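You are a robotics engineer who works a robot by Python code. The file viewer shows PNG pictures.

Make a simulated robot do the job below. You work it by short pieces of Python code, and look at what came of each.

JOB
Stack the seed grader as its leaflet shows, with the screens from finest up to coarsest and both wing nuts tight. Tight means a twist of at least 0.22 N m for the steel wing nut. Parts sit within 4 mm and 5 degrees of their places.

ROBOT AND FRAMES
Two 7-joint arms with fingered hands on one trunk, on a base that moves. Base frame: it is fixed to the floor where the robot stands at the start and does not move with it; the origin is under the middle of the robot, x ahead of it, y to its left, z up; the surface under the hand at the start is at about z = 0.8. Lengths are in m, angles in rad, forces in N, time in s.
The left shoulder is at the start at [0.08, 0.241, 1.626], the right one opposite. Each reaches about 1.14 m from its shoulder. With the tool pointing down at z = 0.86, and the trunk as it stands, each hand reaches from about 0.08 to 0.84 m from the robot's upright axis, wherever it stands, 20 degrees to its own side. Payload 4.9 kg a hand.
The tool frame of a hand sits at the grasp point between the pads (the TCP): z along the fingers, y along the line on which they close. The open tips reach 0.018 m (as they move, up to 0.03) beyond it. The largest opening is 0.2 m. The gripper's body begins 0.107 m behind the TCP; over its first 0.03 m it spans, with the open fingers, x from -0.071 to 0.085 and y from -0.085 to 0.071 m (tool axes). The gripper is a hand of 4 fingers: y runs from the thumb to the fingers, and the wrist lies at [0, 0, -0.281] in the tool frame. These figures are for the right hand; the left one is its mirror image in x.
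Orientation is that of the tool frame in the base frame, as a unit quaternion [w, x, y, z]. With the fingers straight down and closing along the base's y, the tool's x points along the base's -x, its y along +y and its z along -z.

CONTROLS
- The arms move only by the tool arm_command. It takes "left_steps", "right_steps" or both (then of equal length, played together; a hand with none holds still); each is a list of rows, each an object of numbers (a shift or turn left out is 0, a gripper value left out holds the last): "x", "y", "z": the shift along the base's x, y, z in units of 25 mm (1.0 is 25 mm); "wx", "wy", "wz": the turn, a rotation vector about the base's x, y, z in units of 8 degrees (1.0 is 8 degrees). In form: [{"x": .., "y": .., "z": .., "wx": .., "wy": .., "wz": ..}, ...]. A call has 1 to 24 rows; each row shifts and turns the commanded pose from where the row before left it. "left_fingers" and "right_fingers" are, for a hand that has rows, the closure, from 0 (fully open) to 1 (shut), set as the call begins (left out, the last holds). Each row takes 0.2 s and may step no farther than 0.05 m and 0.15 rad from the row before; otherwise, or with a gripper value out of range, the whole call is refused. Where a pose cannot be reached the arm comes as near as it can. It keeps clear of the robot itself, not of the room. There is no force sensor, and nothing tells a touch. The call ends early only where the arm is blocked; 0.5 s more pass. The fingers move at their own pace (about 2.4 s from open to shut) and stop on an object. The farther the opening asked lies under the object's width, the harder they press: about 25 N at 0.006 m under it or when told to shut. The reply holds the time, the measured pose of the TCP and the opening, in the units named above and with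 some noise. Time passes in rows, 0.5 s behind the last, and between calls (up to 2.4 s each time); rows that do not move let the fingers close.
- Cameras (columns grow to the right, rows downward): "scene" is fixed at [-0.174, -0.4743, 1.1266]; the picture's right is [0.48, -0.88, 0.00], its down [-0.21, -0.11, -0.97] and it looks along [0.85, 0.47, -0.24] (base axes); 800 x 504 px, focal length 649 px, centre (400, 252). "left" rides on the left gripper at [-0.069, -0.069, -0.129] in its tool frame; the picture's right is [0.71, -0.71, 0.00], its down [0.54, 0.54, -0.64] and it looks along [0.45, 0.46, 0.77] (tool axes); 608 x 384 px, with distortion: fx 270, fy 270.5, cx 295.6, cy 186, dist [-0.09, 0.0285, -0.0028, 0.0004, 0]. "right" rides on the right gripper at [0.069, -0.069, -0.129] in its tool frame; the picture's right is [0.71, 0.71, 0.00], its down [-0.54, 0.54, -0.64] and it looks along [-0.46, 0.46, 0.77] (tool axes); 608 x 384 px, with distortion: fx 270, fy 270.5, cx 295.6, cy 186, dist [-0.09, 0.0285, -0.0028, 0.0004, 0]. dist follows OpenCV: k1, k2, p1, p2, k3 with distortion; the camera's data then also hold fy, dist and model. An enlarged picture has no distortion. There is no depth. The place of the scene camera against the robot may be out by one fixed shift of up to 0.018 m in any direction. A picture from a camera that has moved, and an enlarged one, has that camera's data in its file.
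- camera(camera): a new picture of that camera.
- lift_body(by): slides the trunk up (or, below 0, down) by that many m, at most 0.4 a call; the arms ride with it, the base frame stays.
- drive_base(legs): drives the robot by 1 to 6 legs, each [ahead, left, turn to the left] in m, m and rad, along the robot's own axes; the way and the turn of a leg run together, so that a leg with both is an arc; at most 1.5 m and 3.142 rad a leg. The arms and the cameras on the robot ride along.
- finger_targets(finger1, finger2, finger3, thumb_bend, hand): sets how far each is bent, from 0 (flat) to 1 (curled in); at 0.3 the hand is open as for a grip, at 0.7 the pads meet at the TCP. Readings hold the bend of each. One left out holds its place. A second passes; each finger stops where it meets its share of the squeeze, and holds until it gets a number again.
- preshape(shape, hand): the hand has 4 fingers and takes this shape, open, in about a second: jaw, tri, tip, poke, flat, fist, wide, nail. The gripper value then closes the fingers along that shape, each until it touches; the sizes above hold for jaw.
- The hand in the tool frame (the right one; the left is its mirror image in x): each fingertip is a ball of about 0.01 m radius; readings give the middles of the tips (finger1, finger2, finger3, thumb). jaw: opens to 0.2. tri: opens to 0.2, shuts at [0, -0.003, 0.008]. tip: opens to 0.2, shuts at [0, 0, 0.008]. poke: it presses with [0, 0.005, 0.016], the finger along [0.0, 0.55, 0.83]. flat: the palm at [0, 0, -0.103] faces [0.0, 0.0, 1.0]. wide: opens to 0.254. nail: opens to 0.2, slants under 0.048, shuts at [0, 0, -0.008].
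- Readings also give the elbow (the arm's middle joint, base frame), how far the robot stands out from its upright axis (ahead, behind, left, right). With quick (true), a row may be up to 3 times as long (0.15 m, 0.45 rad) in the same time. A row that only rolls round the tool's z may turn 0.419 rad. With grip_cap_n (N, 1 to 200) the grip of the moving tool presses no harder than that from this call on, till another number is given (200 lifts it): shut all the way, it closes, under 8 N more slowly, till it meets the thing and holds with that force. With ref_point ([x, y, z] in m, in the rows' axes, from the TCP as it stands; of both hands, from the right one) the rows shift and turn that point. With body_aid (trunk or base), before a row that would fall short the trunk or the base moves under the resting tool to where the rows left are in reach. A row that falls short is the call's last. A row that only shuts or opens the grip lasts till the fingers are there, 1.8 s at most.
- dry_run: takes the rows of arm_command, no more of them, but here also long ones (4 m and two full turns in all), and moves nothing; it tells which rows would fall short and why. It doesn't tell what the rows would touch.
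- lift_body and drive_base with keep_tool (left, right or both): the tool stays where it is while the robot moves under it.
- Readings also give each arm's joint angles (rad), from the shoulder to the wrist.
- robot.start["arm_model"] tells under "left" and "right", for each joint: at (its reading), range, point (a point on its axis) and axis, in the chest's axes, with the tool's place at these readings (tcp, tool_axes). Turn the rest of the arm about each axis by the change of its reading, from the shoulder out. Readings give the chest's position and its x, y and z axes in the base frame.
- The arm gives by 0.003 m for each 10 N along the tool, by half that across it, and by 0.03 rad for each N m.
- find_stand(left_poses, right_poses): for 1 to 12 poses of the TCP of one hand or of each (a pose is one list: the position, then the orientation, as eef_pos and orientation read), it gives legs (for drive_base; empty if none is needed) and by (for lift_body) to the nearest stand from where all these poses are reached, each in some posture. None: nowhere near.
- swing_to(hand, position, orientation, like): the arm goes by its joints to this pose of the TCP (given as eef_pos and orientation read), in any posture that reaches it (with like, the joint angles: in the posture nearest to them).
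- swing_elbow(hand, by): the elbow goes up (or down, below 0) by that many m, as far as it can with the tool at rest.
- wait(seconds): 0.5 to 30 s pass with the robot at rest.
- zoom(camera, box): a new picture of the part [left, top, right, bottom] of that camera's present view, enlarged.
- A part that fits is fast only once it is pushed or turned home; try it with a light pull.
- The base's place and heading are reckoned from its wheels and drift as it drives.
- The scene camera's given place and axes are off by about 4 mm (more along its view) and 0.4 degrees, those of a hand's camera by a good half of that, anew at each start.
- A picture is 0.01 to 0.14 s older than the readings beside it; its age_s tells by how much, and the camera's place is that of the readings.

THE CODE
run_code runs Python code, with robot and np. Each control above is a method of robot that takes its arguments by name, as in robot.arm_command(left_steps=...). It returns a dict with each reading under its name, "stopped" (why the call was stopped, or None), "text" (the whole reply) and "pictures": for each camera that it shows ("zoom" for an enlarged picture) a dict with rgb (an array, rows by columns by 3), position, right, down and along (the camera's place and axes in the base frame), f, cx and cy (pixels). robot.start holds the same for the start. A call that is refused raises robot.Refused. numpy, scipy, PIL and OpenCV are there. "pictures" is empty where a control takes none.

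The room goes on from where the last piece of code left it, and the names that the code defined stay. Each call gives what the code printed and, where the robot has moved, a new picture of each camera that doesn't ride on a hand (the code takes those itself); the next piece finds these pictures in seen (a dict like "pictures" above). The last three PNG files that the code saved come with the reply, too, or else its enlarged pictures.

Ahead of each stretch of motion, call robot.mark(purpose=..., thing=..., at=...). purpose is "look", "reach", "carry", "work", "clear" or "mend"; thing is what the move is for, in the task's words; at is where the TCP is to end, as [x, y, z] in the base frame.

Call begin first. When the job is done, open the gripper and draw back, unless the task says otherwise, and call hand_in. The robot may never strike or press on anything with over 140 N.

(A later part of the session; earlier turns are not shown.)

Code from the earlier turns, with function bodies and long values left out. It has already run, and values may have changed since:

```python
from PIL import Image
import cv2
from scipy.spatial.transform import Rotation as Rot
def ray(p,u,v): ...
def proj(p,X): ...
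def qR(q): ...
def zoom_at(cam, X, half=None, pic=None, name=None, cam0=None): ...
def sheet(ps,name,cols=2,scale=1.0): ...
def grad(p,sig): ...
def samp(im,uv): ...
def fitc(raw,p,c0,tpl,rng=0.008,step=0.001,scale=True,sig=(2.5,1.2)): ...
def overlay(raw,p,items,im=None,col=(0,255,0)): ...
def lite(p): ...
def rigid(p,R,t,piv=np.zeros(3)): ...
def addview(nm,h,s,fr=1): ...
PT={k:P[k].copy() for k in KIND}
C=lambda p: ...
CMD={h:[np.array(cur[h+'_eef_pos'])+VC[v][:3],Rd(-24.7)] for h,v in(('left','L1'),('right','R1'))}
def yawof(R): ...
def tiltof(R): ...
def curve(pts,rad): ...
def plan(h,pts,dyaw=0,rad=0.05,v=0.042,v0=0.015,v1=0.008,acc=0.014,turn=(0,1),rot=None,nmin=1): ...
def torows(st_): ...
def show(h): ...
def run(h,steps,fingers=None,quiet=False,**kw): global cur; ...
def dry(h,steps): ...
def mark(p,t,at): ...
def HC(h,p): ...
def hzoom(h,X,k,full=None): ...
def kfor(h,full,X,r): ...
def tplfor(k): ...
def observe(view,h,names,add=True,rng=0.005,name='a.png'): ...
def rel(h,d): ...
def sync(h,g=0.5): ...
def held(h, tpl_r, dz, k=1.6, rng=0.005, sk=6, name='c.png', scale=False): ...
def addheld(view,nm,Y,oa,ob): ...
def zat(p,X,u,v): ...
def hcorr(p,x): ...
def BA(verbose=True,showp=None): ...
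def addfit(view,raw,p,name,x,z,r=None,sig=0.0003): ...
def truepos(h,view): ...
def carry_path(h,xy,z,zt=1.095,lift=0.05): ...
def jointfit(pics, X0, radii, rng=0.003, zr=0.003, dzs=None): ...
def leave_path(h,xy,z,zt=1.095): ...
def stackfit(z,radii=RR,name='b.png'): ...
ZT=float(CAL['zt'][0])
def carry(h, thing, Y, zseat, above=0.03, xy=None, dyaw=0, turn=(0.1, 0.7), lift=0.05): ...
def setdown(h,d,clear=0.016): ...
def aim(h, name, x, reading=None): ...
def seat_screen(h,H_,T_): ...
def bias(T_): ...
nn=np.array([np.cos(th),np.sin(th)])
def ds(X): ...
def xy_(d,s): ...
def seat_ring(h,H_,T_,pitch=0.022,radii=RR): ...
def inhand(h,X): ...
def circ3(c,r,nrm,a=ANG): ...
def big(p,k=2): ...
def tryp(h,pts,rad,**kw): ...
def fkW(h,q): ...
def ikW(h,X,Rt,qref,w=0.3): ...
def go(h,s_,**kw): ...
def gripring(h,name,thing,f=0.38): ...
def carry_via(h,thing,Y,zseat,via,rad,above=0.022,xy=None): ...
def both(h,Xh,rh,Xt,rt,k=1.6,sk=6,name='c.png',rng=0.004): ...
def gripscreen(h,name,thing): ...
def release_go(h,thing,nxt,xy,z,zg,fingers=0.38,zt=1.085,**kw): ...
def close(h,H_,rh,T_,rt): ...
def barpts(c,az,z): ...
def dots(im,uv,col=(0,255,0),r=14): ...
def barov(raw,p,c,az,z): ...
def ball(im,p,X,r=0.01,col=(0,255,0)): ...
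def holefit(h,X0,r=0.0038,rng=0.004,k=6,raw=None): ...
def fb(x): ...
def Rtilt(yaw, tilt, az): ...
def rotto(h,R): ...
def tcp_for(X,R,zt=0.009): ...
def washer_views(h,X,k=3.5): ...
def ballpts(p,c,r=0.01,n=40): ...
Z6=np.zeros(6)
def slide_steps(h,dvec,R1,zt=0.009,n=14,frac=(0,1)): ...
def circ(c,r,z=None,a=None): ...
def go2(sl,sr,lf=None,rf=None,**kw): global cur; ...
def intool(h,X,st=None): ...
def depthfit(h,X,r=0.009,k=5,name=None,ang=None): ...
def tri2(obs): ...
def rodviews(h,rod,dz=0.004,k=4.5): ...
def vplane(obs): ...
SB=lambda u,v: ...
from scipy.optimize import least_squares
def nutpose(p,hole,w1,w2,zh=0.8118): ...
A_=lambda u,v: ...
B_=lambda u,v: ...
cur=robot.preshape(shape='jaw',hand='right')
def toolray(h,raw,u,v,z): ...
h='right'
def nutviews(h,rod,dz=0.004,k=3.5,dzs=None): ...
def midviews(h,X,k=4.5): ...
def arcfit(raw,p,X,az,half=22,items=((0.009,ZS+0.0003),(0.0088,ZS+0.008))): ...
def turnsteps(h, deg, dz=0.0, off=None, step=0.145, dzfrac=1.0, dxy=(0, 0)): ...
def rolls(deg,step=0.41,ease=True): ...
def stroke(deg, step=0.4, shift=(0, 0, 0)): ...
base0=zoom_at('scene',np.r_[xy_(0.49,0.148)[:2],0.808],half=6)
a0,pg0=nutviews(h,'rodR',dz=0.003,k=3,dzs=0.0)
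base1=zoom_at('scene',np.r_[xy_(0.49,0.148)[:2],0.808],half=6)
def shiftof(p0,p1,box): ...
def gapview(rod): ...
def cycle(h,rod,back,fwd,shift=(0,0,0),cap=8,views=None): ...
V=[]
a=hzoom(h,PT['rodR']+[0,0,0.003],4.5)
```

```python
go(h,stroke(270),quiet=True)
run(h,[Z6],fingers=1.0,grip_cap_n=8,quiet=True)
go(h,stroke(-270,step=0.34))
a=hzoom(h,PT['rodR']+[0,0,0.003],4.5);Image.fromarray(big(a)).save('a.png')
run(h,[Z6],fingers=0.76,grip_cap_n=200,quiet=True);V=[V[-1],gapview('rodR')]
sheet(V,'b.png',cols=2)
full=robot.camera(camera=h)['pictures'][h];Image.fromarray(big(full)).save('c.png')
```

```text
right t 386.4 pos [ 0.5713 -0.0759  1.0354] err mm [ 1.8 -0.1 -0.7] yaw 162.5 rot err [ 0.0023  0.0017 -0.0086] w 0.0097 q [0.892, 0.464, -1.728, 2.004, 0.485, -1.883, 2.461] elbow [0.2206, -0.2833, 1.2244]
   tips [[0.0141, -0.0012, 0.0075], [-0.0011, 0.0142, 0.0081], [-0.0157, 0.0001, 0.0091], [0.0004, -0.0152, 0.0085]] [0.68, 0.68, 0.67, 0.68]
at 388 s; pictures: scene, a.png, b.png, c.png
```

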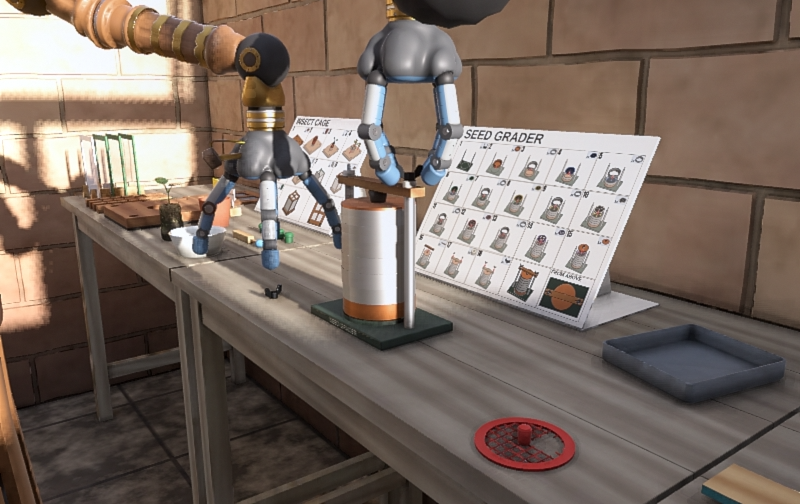

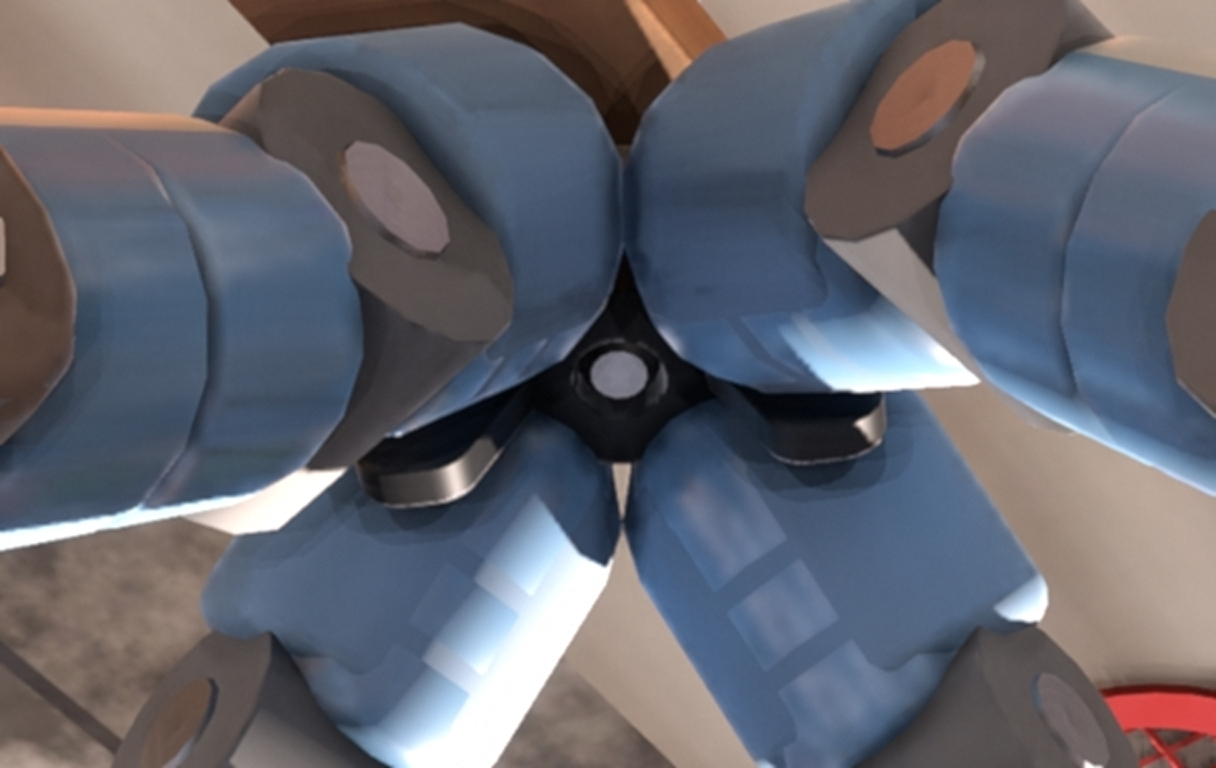

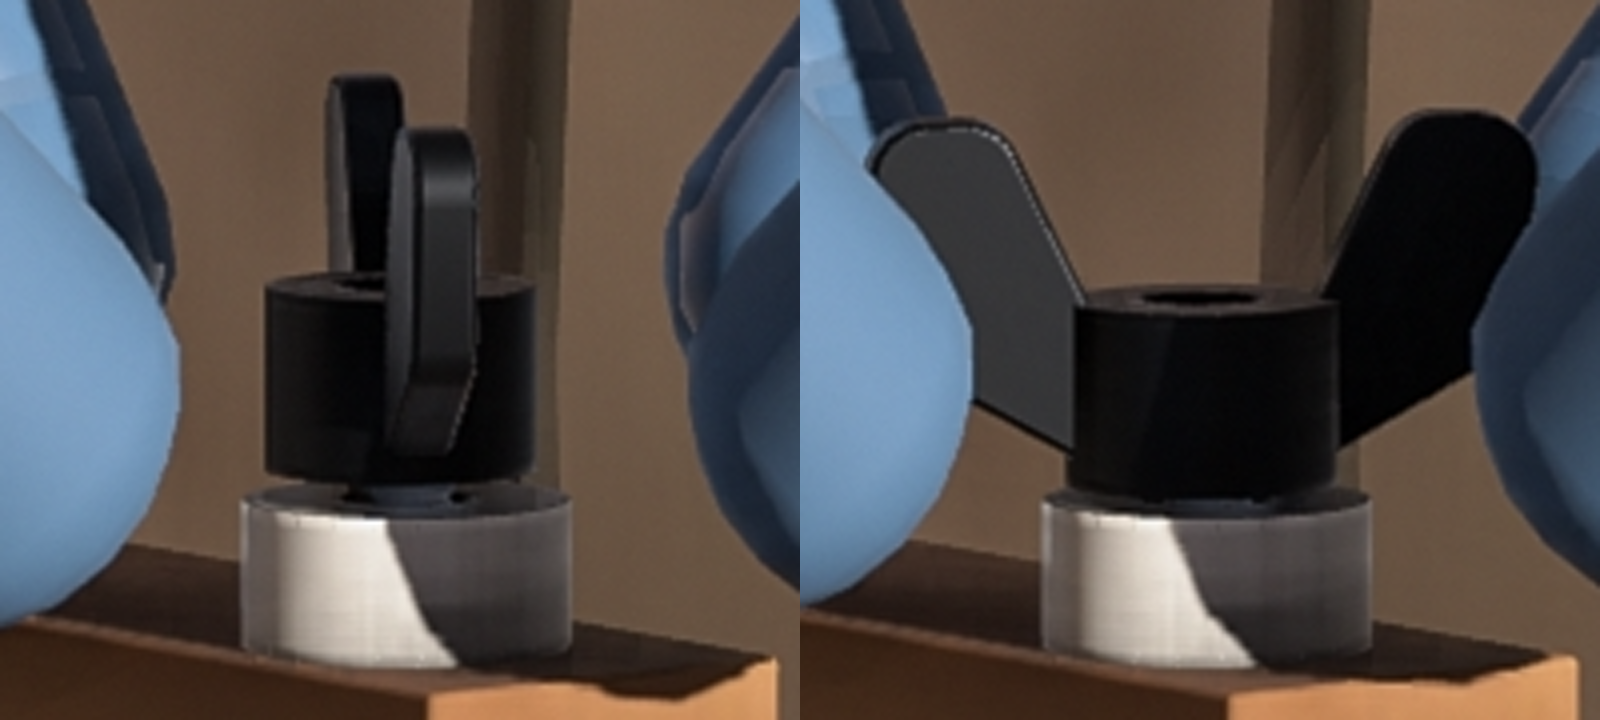

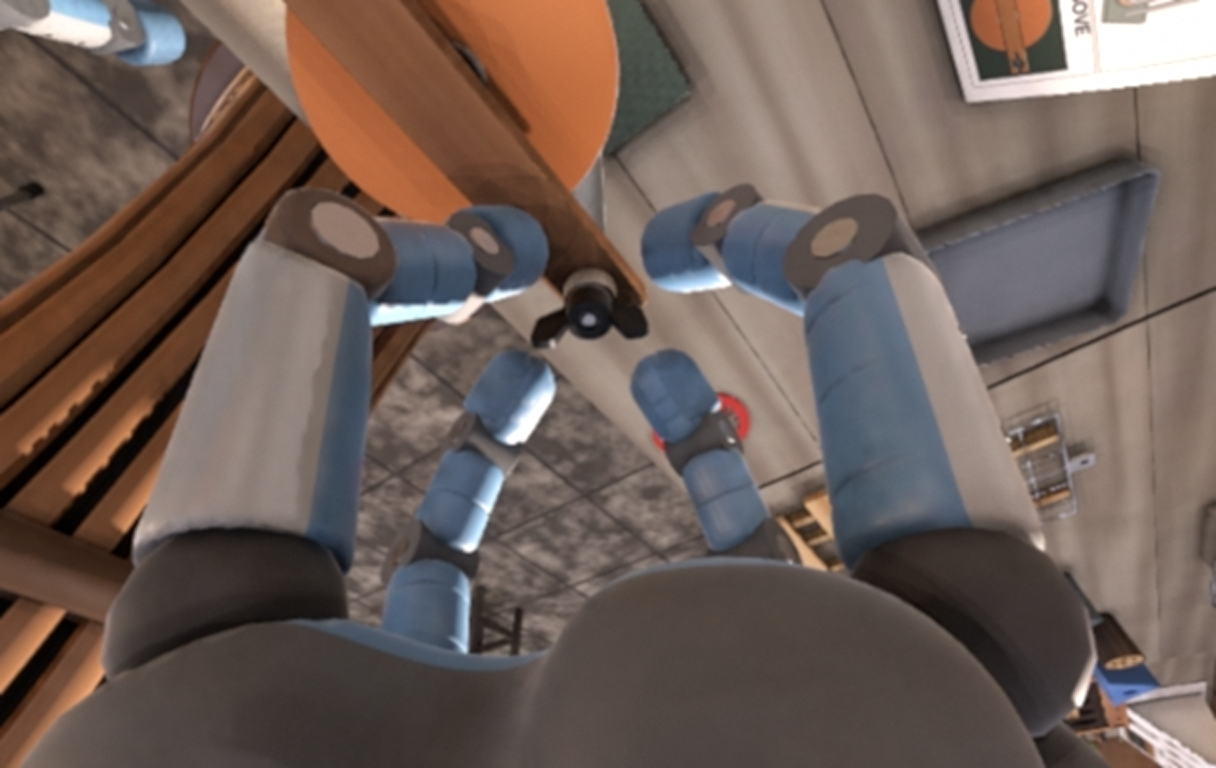

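```python
go(h,stroke(360,shift=(-0.0005,0,-0.0012)),quiet=True)
run(h,[Z6],fingers=1.0,grip_cap_n=15,quiet=True)
go(h,stroke(-240,step=0.30))
TQ=[]
def snap(h,rod,tag):
    full=robot.camera(camera=h)['pictures'][h];z=hzoom(h,PT[rod]+[0,0,0.003],4.5,full)
    tp=np.array(cur[h+'_fingertips']);sg=1 if h=='right' else -1
    ideal=np.array([[sg,0],[0,1],[-sg,0],[0,-1]])
    lat=ideal[:,0]*tp[:,1]-ideal[:,1]*tp[:,0];rad=(ideal*tp[:,:2]).sum(1)
    e=Rot.from_matrix(qR(cur[h+'_orientation'])@CMD[h][1].T).as_rotvec()
    d=dict(tag=tag,full=full,z=z,st=dict(cur),R=CMD[h][1].copy(),P=CMD[h][0].copy(),sc=zoom_at('scene',PT[rod],half=6),base=zoom_at('scene',np.r_[xy_(0.49,0.148)[:2],0.808],half=6))
    TQ.append(d);print(tag,'yawcmd %.1f'%yawof(CMD[h][1]),'rot err',np.round(e,4),'lat',np.round(lat*1000,1),'rad',np.round(rad*1000,1),'z',np.round(tp[:,2]*1000,1),'base',np.round(shiftof(base0,d['base'],(60,60,460,300))[0],2))
    return d
d=snap(h,'rodR',240);Image.fromarray(big(d['z'])).save('a.png');Image.fromarray(big(np.asarray(d['sc']['rgb'])[152:352,275:525],4)).save('b.png')
```

```text
right t 397.6 pos [ 0.5697 -0.0744  1.0312] err mm [ 0.7  1.4 -3.7] yaw -77.5 rot err [ 0.0044 -0.0009 -0.0087] w 0.0117 q [0.717, 0.902, -1.927, 2.005, 0.827, -1.576, 0.757] elbow [0.3108, -0.4023, 1.3375]
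   tips [[0.0146, -0.0006, 0.008], [-0.001, 0.0143, 0.0085], [-0.0144, 0.0013, 0.0064], [-0.0003, -0.0125, 0.0062]] [0.68, 0.68, 0.69, 0.67]
240 yawcmd -77.0 rot err [ 0.0044 -0.0009 -0.0087] lat [-0.6  1.  -1.3 -0.3] rad [14.6 14.3 14.4 12.5] z [8.  8.5 6.4 6.2] base [0.17 0.1 ]
at 398 s; pictures: scene, a.png, b.png
```

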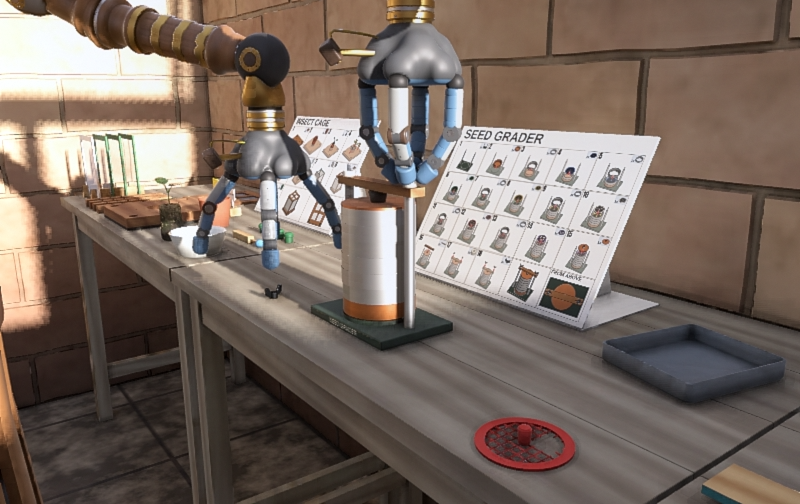

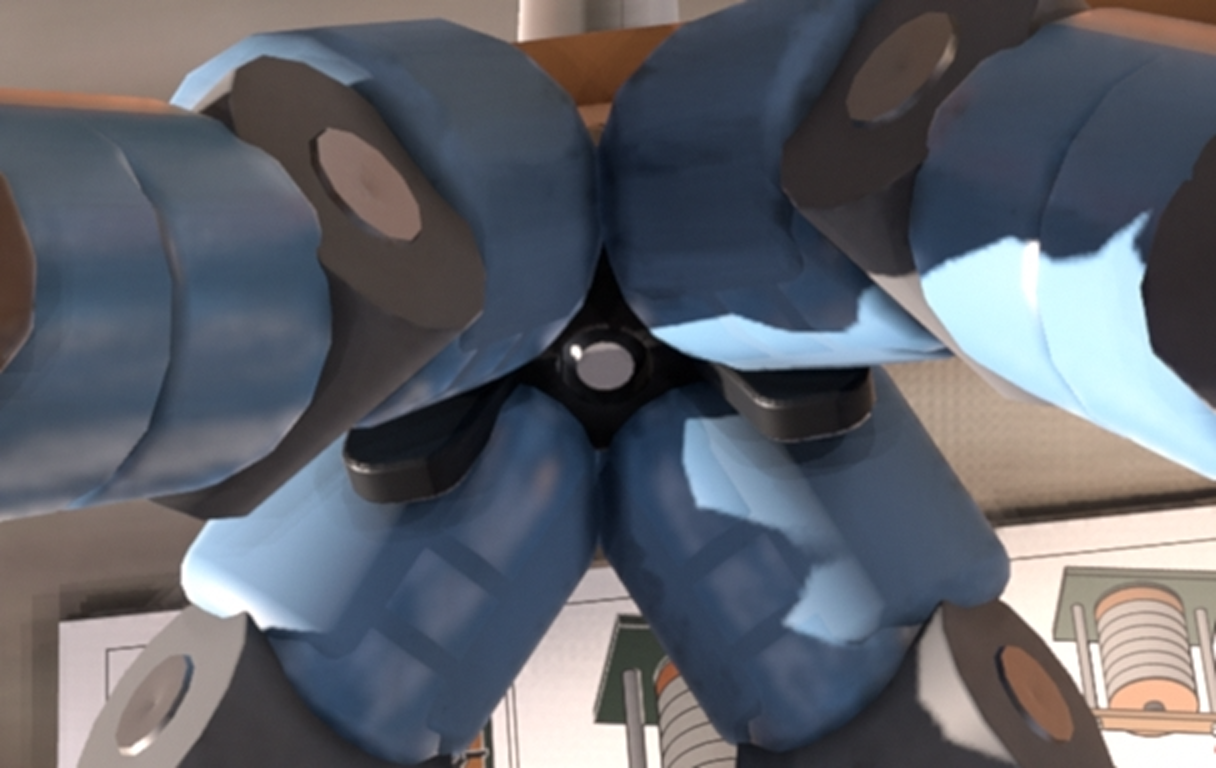

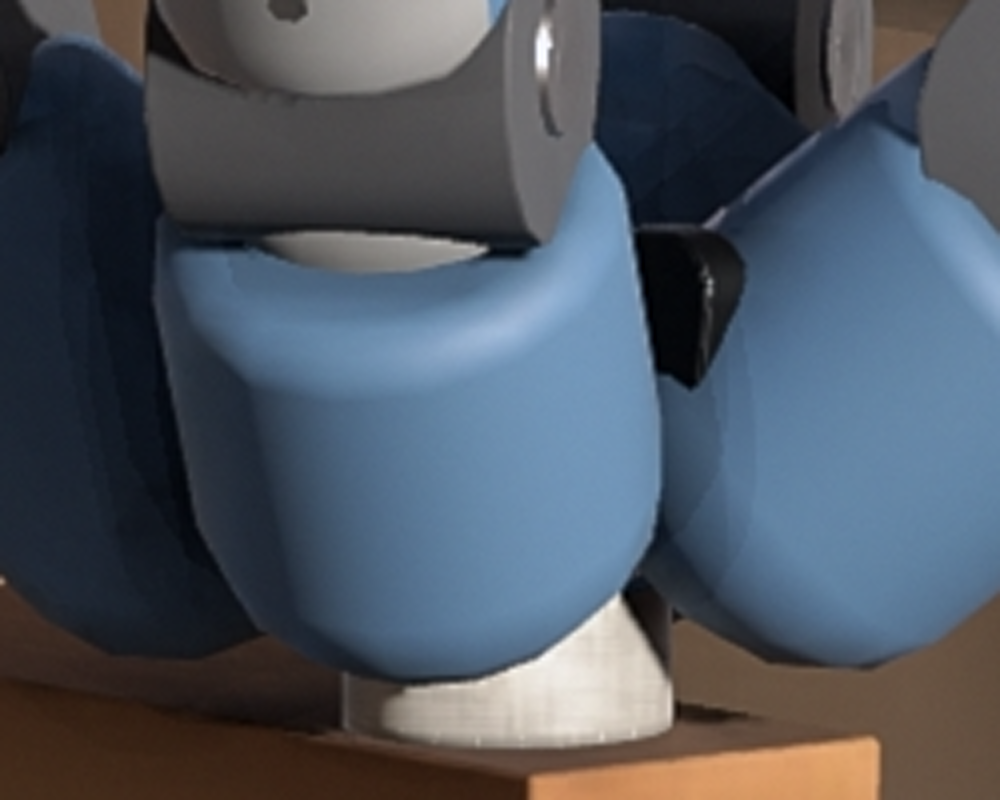

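```python
ims=[]
for k in (265,290):
    go(h,stroke(-25,step=0.15),quiet=True);d=snap(h,'rodR',k);ims.append(big(d['z'],1.5))
sheet(ims,'a.png',cols=2)
```

```text
265 yawcmd -102.0 rot err [ 0.0025 -0.0031 -0.0059] lat [-0.6 -0.4  0.   0. ] rad [14.6 14.1 13.2 13.7] z [8.  8.  7.1 7.4] base [0.22 0.1 ]
290 yawcmd -127.0 rot err [ 0.0018 -0.0036 -0.0076] lat [-0.6 -0.4  0.   0. ] rad [14.6 14.1 13.2 13.7] z [8.  8.  7.1 7.4] base [0.25 0.11]
at 400 s; pictures: scene, a.png
```

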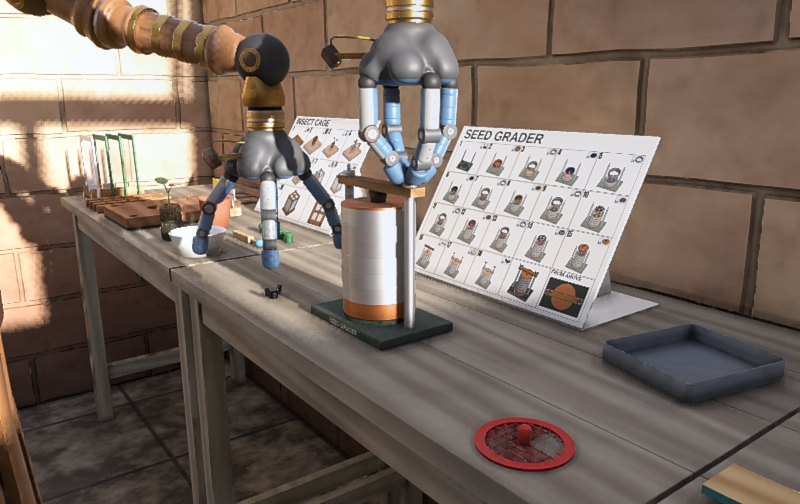

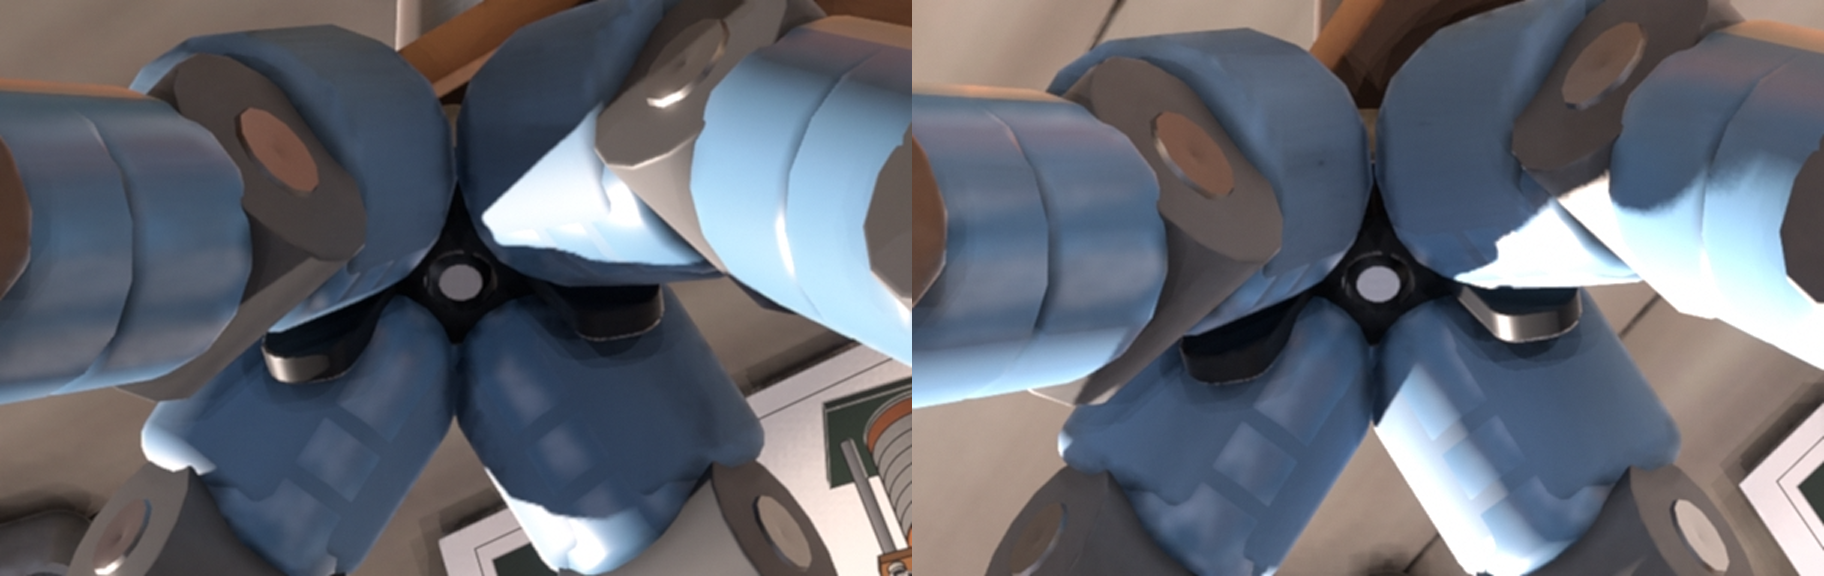

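```python
ims=[]
for k in (315,340):
    go(h,stroke(-25,step=0.15),quiet=True);d=snap(h,'rodR',k);ims.append(big(d['z'],1.5))
    tp=np.array(cur[h+'_fingertips'])
    if max(abs(tp[0,1]),abs(tp[1,0]),abs(tp[2,1]),abs(tp[3,0]))>0.003: break
sheet(ims,'a.png',cols=2);Image.fromarray(big(np.asarray(d['sc']['rgb'])[152:352,275:525],4)).save('b.png')
```

```text
315 yawcmd -152.0 rot err [-0.0015 -0.0024 -0.0041] lat [-0.6 -0.4  0.   0. ] rad [14.6 14.1 13.2 13.7] z [8.  8.  7.1 7.4] base [0.27 0.13]
340 yawcmd -177.0 rot err [ 0.0021 -0.0039 -0.0044] lat [-0.9  0.5  0.   0.1] rad [15.3 12.7 13.2 14. ] z [7.5 7.6 7.1 7.6] base [0.25 0.06]
at 402 s; pictures: scene, a.png, b.png
```

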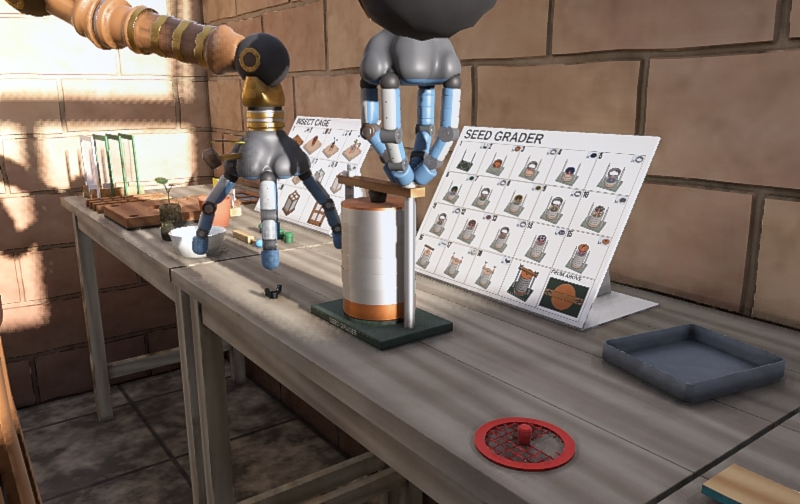

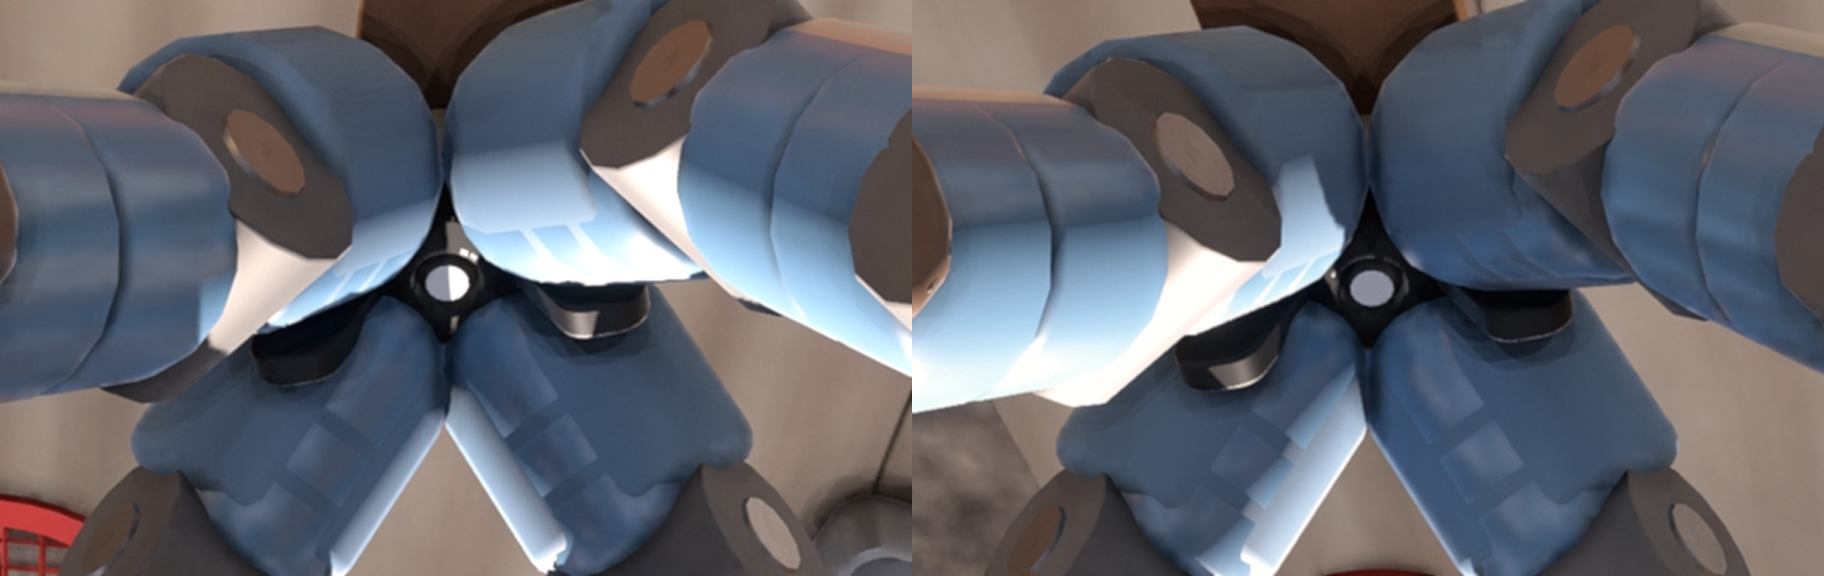

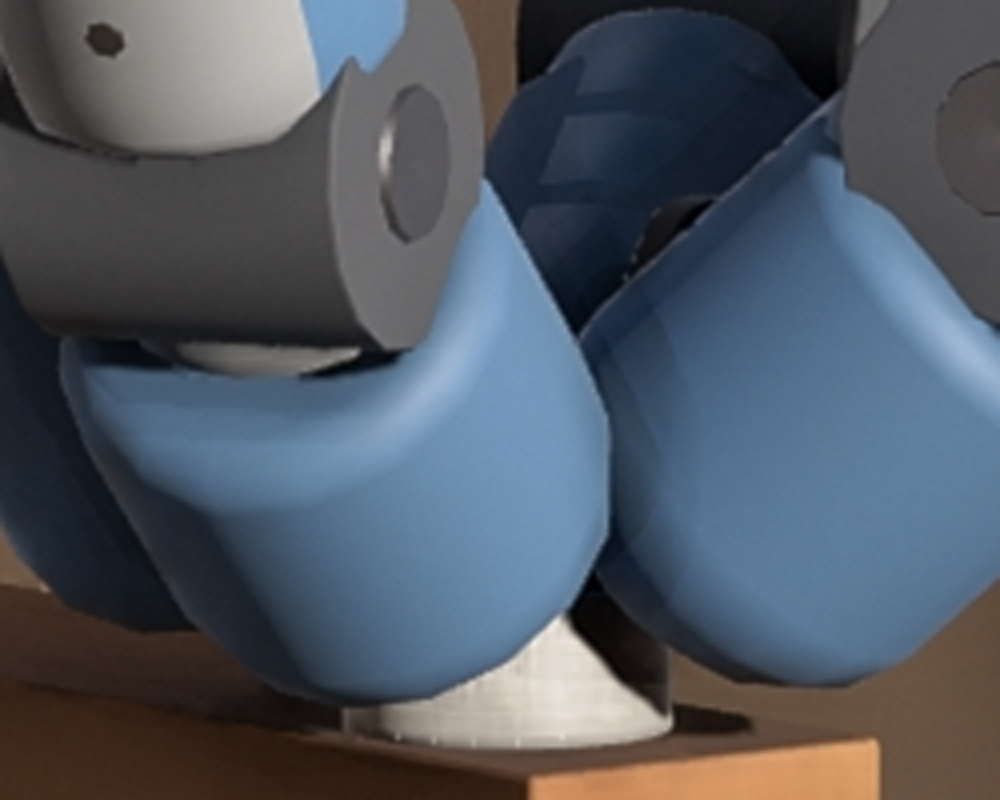

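```python
ims=[]
for k in (365,390):
    go(h,stroke(-25,step=0.15),quiet=True);d=snap(h,'rodR',k);ims.append(big(d['z'],1.5))
    tp=np.array(cur[h+'_fingertips'])
    if max(abs(tp[0,1]),abs(tp[1,0]),abs(tp[2,1]),abs(tp[3,0]))>0.003: break
sheet(ims,'a.png',cols=2);Image.fromarray(big(np.asarray(d['sc']['rgb'])[152:352,275:525],4)).save('b.png');show(h)
```

```text
365 yawcmd 158.0 rot err [-0.0023 -0.0016 -0.0002] lat [-0.9  0.4  0.2  0.1] rad [15.3 14.2 14.4 14. ] z [7.5 6.6 7.7 7.6] base [0.24 0.13]
390 yawcmd 133.0 rot err [-0.      0.      0.0021] lat [-2.  -1.  -2.2  0.1] rad [14.6 12.9 13.1 14. ] z [8.2 6.9 6.6 7.6] base [0.33 0.13]
right t 404.5 pos [ 0.5705 -0.0746  1.0334] err mm [ 1.5  1.2 -1.5] yaw 133.1 rot err [-0.      0.      0.0021] w 0.0106 q [1.004, 0.162, -1.62, 2.004, 0.176, -1.986, 2.648] elbow [0.1857, -0.1683, 1.183]
   tips [[0.0146, -0.002, 0.0082], [0.001, 0.0129, 0.0069], [-0.0131, 0.0022, 0.0066], [0.0001, -0.014, 0.0076]] [0.68, 0.69, 0.69, 0.68]
at 404 s; pictures: scene, a.png, b.png
```

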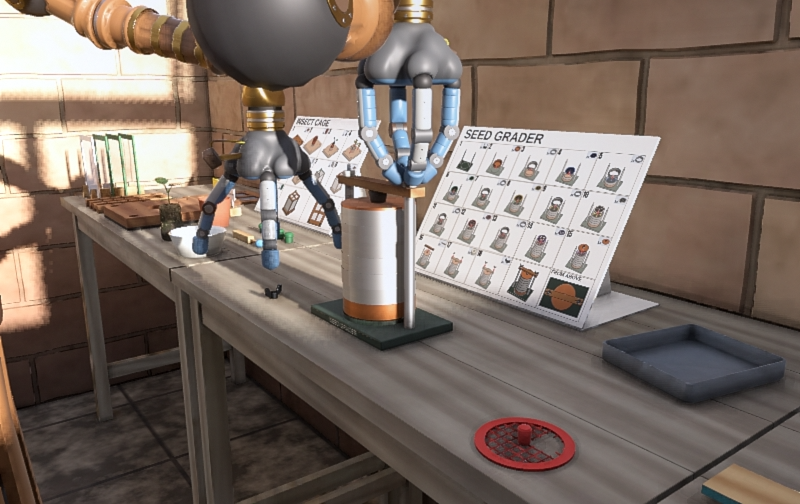

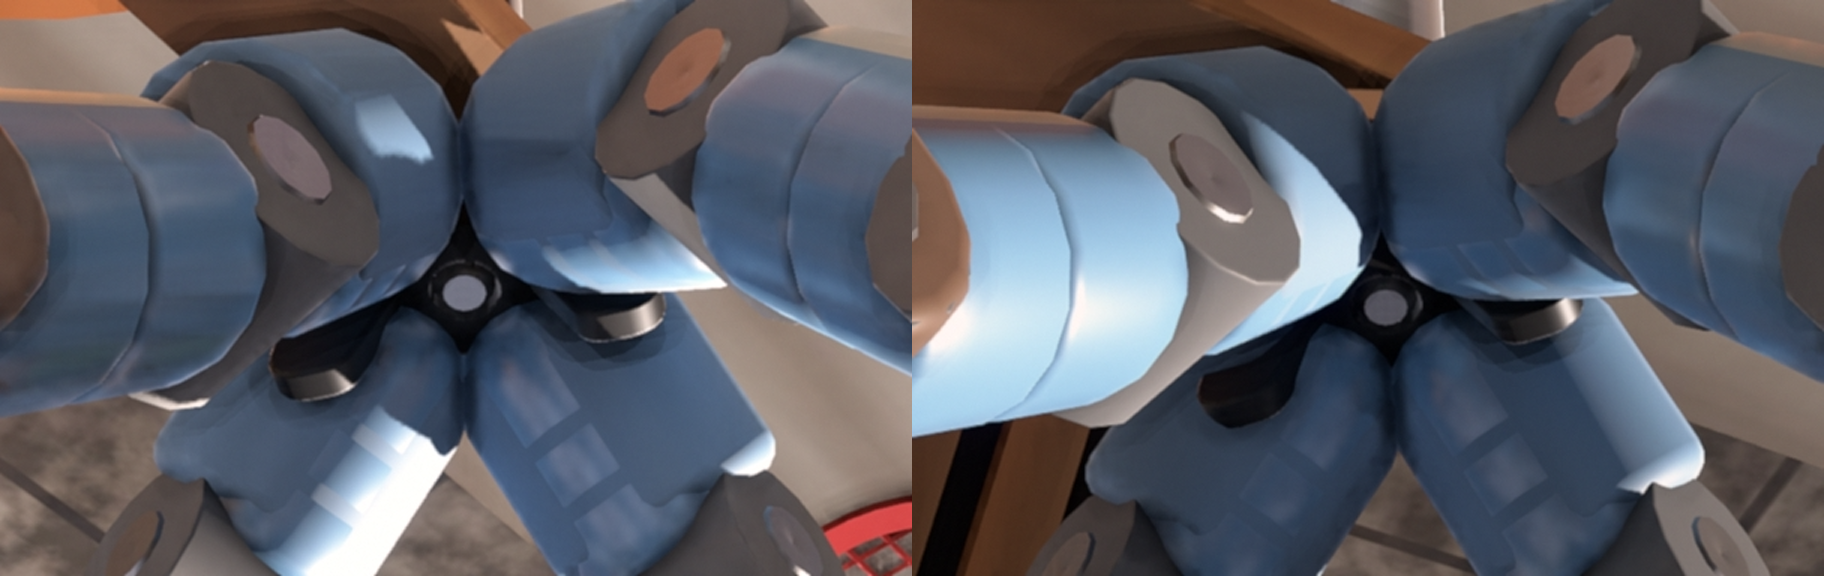

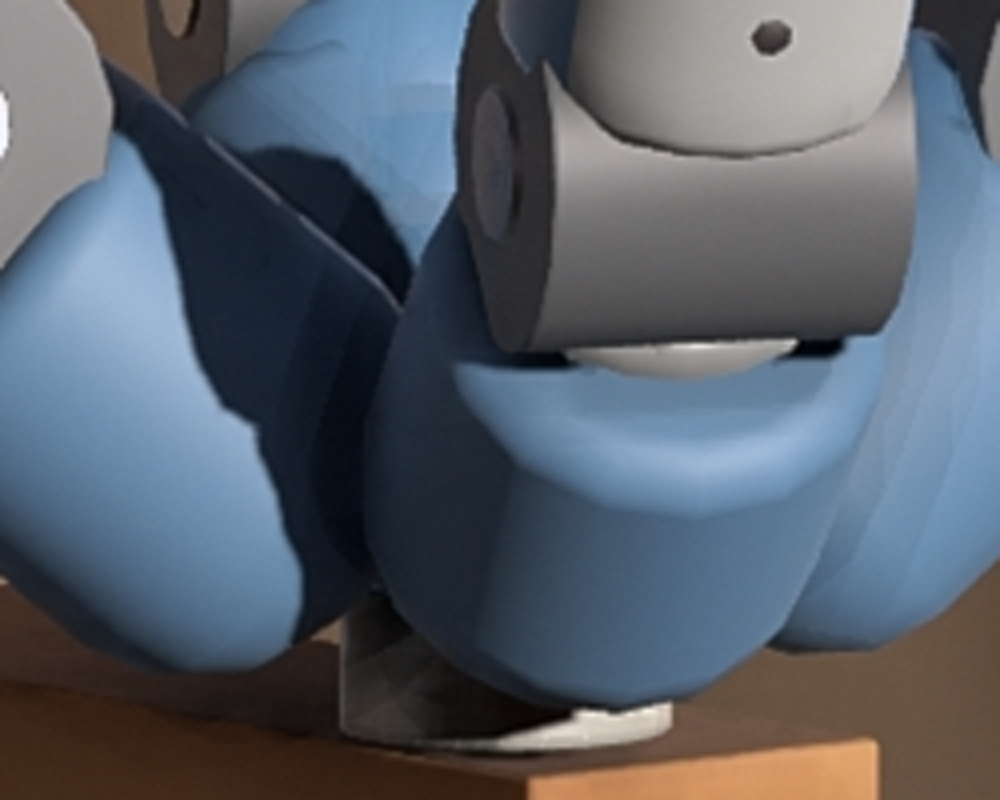

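```python
dl=d
run(h,[Z6],fingers=0.76,grip_cap_n=200,quiet=True)
d=snap(h,'rodR','open390')
sheet([big(dl['full'],1.5),big(d['full'],1.5)],'a.png',cols=2)
Image.fromarray(gapview('rodR')).save('b.png')
print(dl['st'][h+'_joint angles'],d['st'][h+'_joint angles'])
```

```text
open390 yawcmd 133.0 rot err [-0.0026 -0.001  -0.0005] lat [0.6 0.  0.4 0.1] rad [36.  33.4 33.9 34.9] z [7.6 8.5 7.7 8.1] base [0.33 0.11]
[1.004, 0.162, -1.62, 2.004, 0.176, -1.986, 2.648] [0.993, 0.162, -1.611, 2.004, 0.173, -1.99, 2.653]
at 406 s; pictures: scene, a.png, b.png
```

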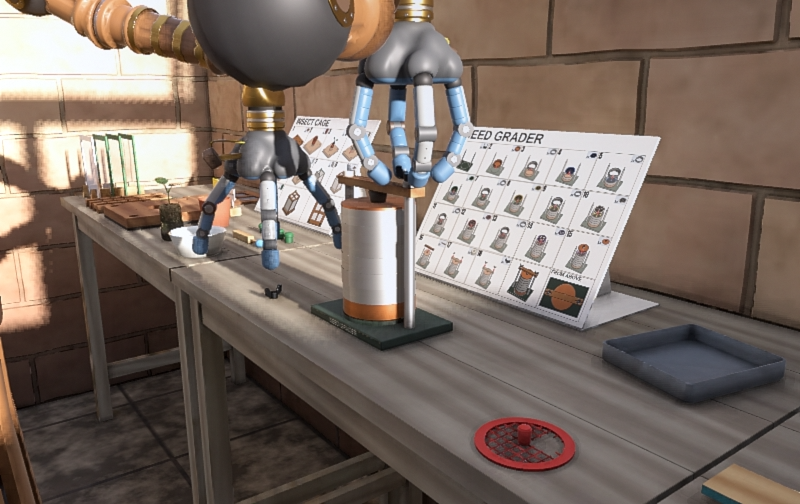

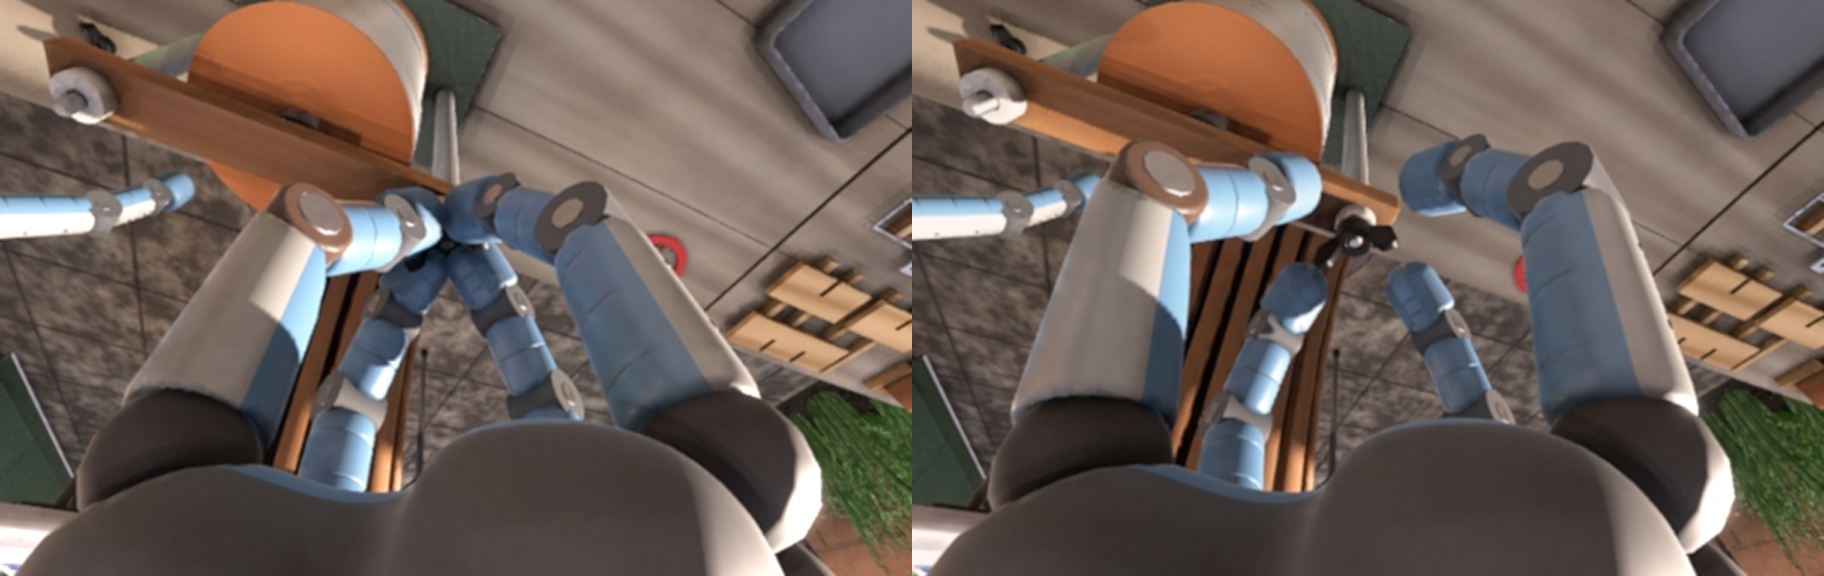

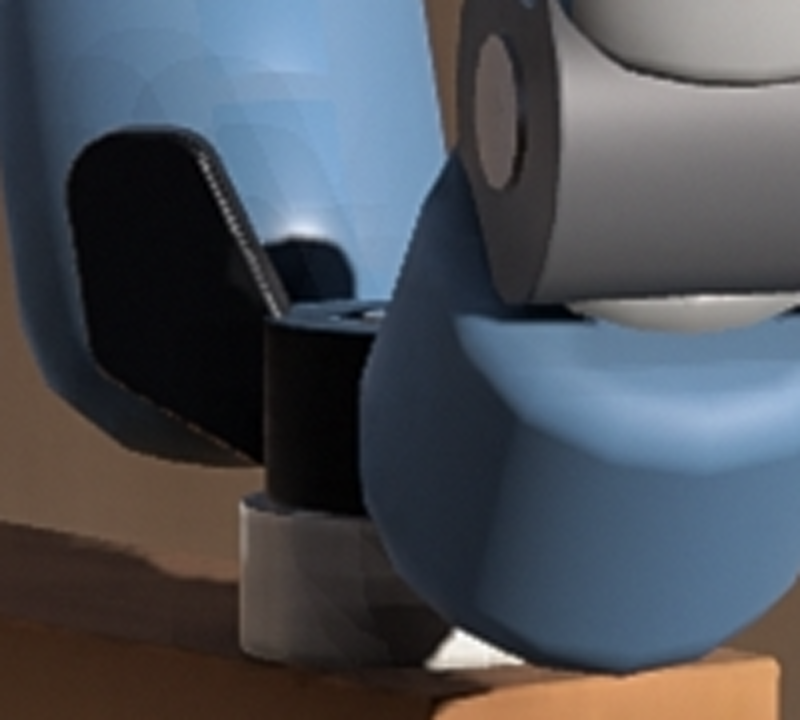

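```python
def handmotion(h,f0,f1,dbg=None):
    g=lambda p:cv2.cvtColor(np.asarray(p['rgb']).astype(np.uint8),cv2.COLOR_RGB2GRAY)
    def nrm(x):
        x=x.astype(np.float32);m=cv2.GaussianBlur(x,(0,0),8);return np.clip(128+128*(cv2.GaussianBlur(x,(0,0),0.7)-m)/(m+15)*1.5,0,255).astype(np.uint8)
    g0,g1=nrm(g(f0)),nrm(g(f1));p=HC(h,f0)
    mask=np.full(g0.shape,255,np.uint8)
    cv2.fillPoly(mask,[np.array([(30,384),(40,290),(130,115),(200,80),(400,80),(440,95),(520,240),(570,300),(560,384)])],0);mask[:8]=0;mask[-8:]=0;mask[:,:8]=0;mask[:,-8:]=0
    pts=cv2.goodFeaturesToTrack(g0,500,0.02,6,mask=mask,blockSize=7)
    q,st,er=cv2.calcOpticalFlowPyrLK(g0,g1,pts,None,winSize=(17,17),maxLevel=2,criteria=(3,50,0.001))
    b,st2,_=cv2.calcOpticalFlowPyrLK(g1,g0,q,None,winSize=(17,17),maxLevel=2,criteria=(3,50,0.001))
    ok=(st[:,0]==1)&(st2[:,0]==1)&(np.linalg.norm(b-pts,axis=2)[:,0]<0.1);pts=pts[ok,0]+0.5;q=q[ok,0]+0.5
    X=[];keep=[]
    for i,(u,v) in enumerate(pts):
        o,dr=ray(p,u,v)
        if dr[2]>-0.15: continue
        Xt=o+dr*(ZT-o[2])/dr[2];dd,ss=ds(Xt)[:2]
        near=False
        for z in np.arange(0.80,1.03,0.01):
            Q=o+dr*(z-o[2])/dr[2];d2,s2=ds(Q)[:2]
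            if abs(d2-0.552)<0.065 and abs(s2-0.2425)<0.1: near=True
        if near: continue
        if dd>0.76 and 0.03<ss<0.46:
            t=(0.758+0.57*(o[2]-ZT)-ds(o)[0])/(dr[:2]@nn[:2]-0.57*dr[2]);Xt=o+dr*t
        elif dd<0.414: Xt=o+dr*(0-o[2])/dr[2]
        X.append(Xt);keep.append(i)
    X=np.array(X);uv0=proj(p,X);fl=(q-pts)[keep]
    c0=np.array(p['position'])
    def res(x):
        Y=c0+(X-c0-x[:3])@Rot.from_rotvec(x[3:]).as_matrix();return (proj(p,Y)-uv0-fl).ravel()
    s=least_squares(res,np.zeros(6),loss='cauchy',f_scale=0.12,x_scale=1e-3)
    r=np.linalg.norm(res(s.x).reshape(-1,2),axis=1);inl=r<0.3
    J=s.jac;cov=np.linalg.inv(J.T@J)*np.mean(r[inl]**2)/2
    if dbg:
        im=big(f0)
        for (u,v),k in zip(pts[keep],inl): cv2.circle(im,(int(2*u),int(2*v)),3,(0,255,0) if k else (255,0,0),-1)
        Image.fromarray(im).save(dbg)
    print('shift mm',np.round(s.x[:3]*1000,2),'turn mrad',np.round(s.x[3:]*1000,2),'+-%.2f'%(1000*np.sqrt(cov[5,5])),'inliers %d/%d'%(inl.sum(),len(r)),'=> %.2f N m'%(-s.x[5]/0.03))
    return s.x
handmotion(h,dl['full'],d['full'],'a.png')
```

```text
shift mm [-0.34 -1.43  0.91] turn mrad [-3.77 -0.31 -3.86] +-0.09 inliers 73/90 => 0.13 N m
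at 406 s; pictures: a.png
```

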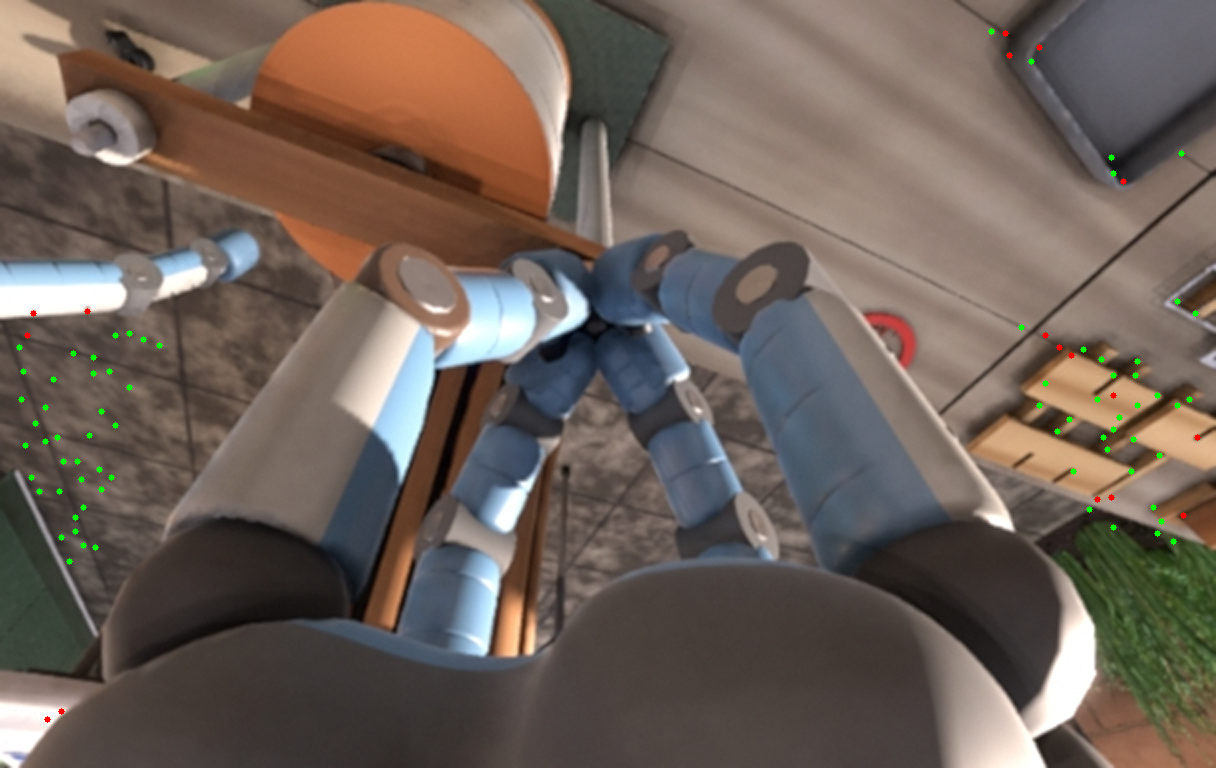

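```python
mark('work','wing nut',CMD[h][0])
go(h,stroke(199),quiet=True)
d=snap(h,'rodR','back');Image.fromarray(big(d['z'])).save('c.png');Image.fromarray(gapview('rodR')).save('b.png')
run(h,[Z6],fingers=1.0,grip_cap_n=20,quiet=True)
ims=[]
for k in (30,50):
    go(h,stroke(-30 if k==30 else -20,step=0.15),quiet=True);d=snap(h,'rodR',k);ims.append(big(d['z'],1.5))
sheet(ims,'a.png',cols=2)
```

```text
back yawcmd -28.0 rot err [0.001  0.0039 0.0021] lat [-0.1  0.   0.4  0.1] rad [34.  33.4 33.9 34.9] z [7.8 8.5 7.7 8.1] base [0.33 0.12]
30 yawcmd -58.0 rot err [-0.0018  0.001  -0.0009] lat [-3.3 -3.1 -5.5  0.6] rad [12.2 13.9 13.9 13.2] z [6.8 7.8 5.4 7.5] base [0.29 0.08]
50 yawcmd -78.0 rot err [0.0035 0.0075 0.0088] lat [-3.3 -2.1 -4.3  0.6] rad [12.2 14.7 13.1 13.2] z [6.8 7.8 5.8 7.5] base [0.31 0.16]
at 413 s; pictures: scene, c.png, b.png, a.png
```

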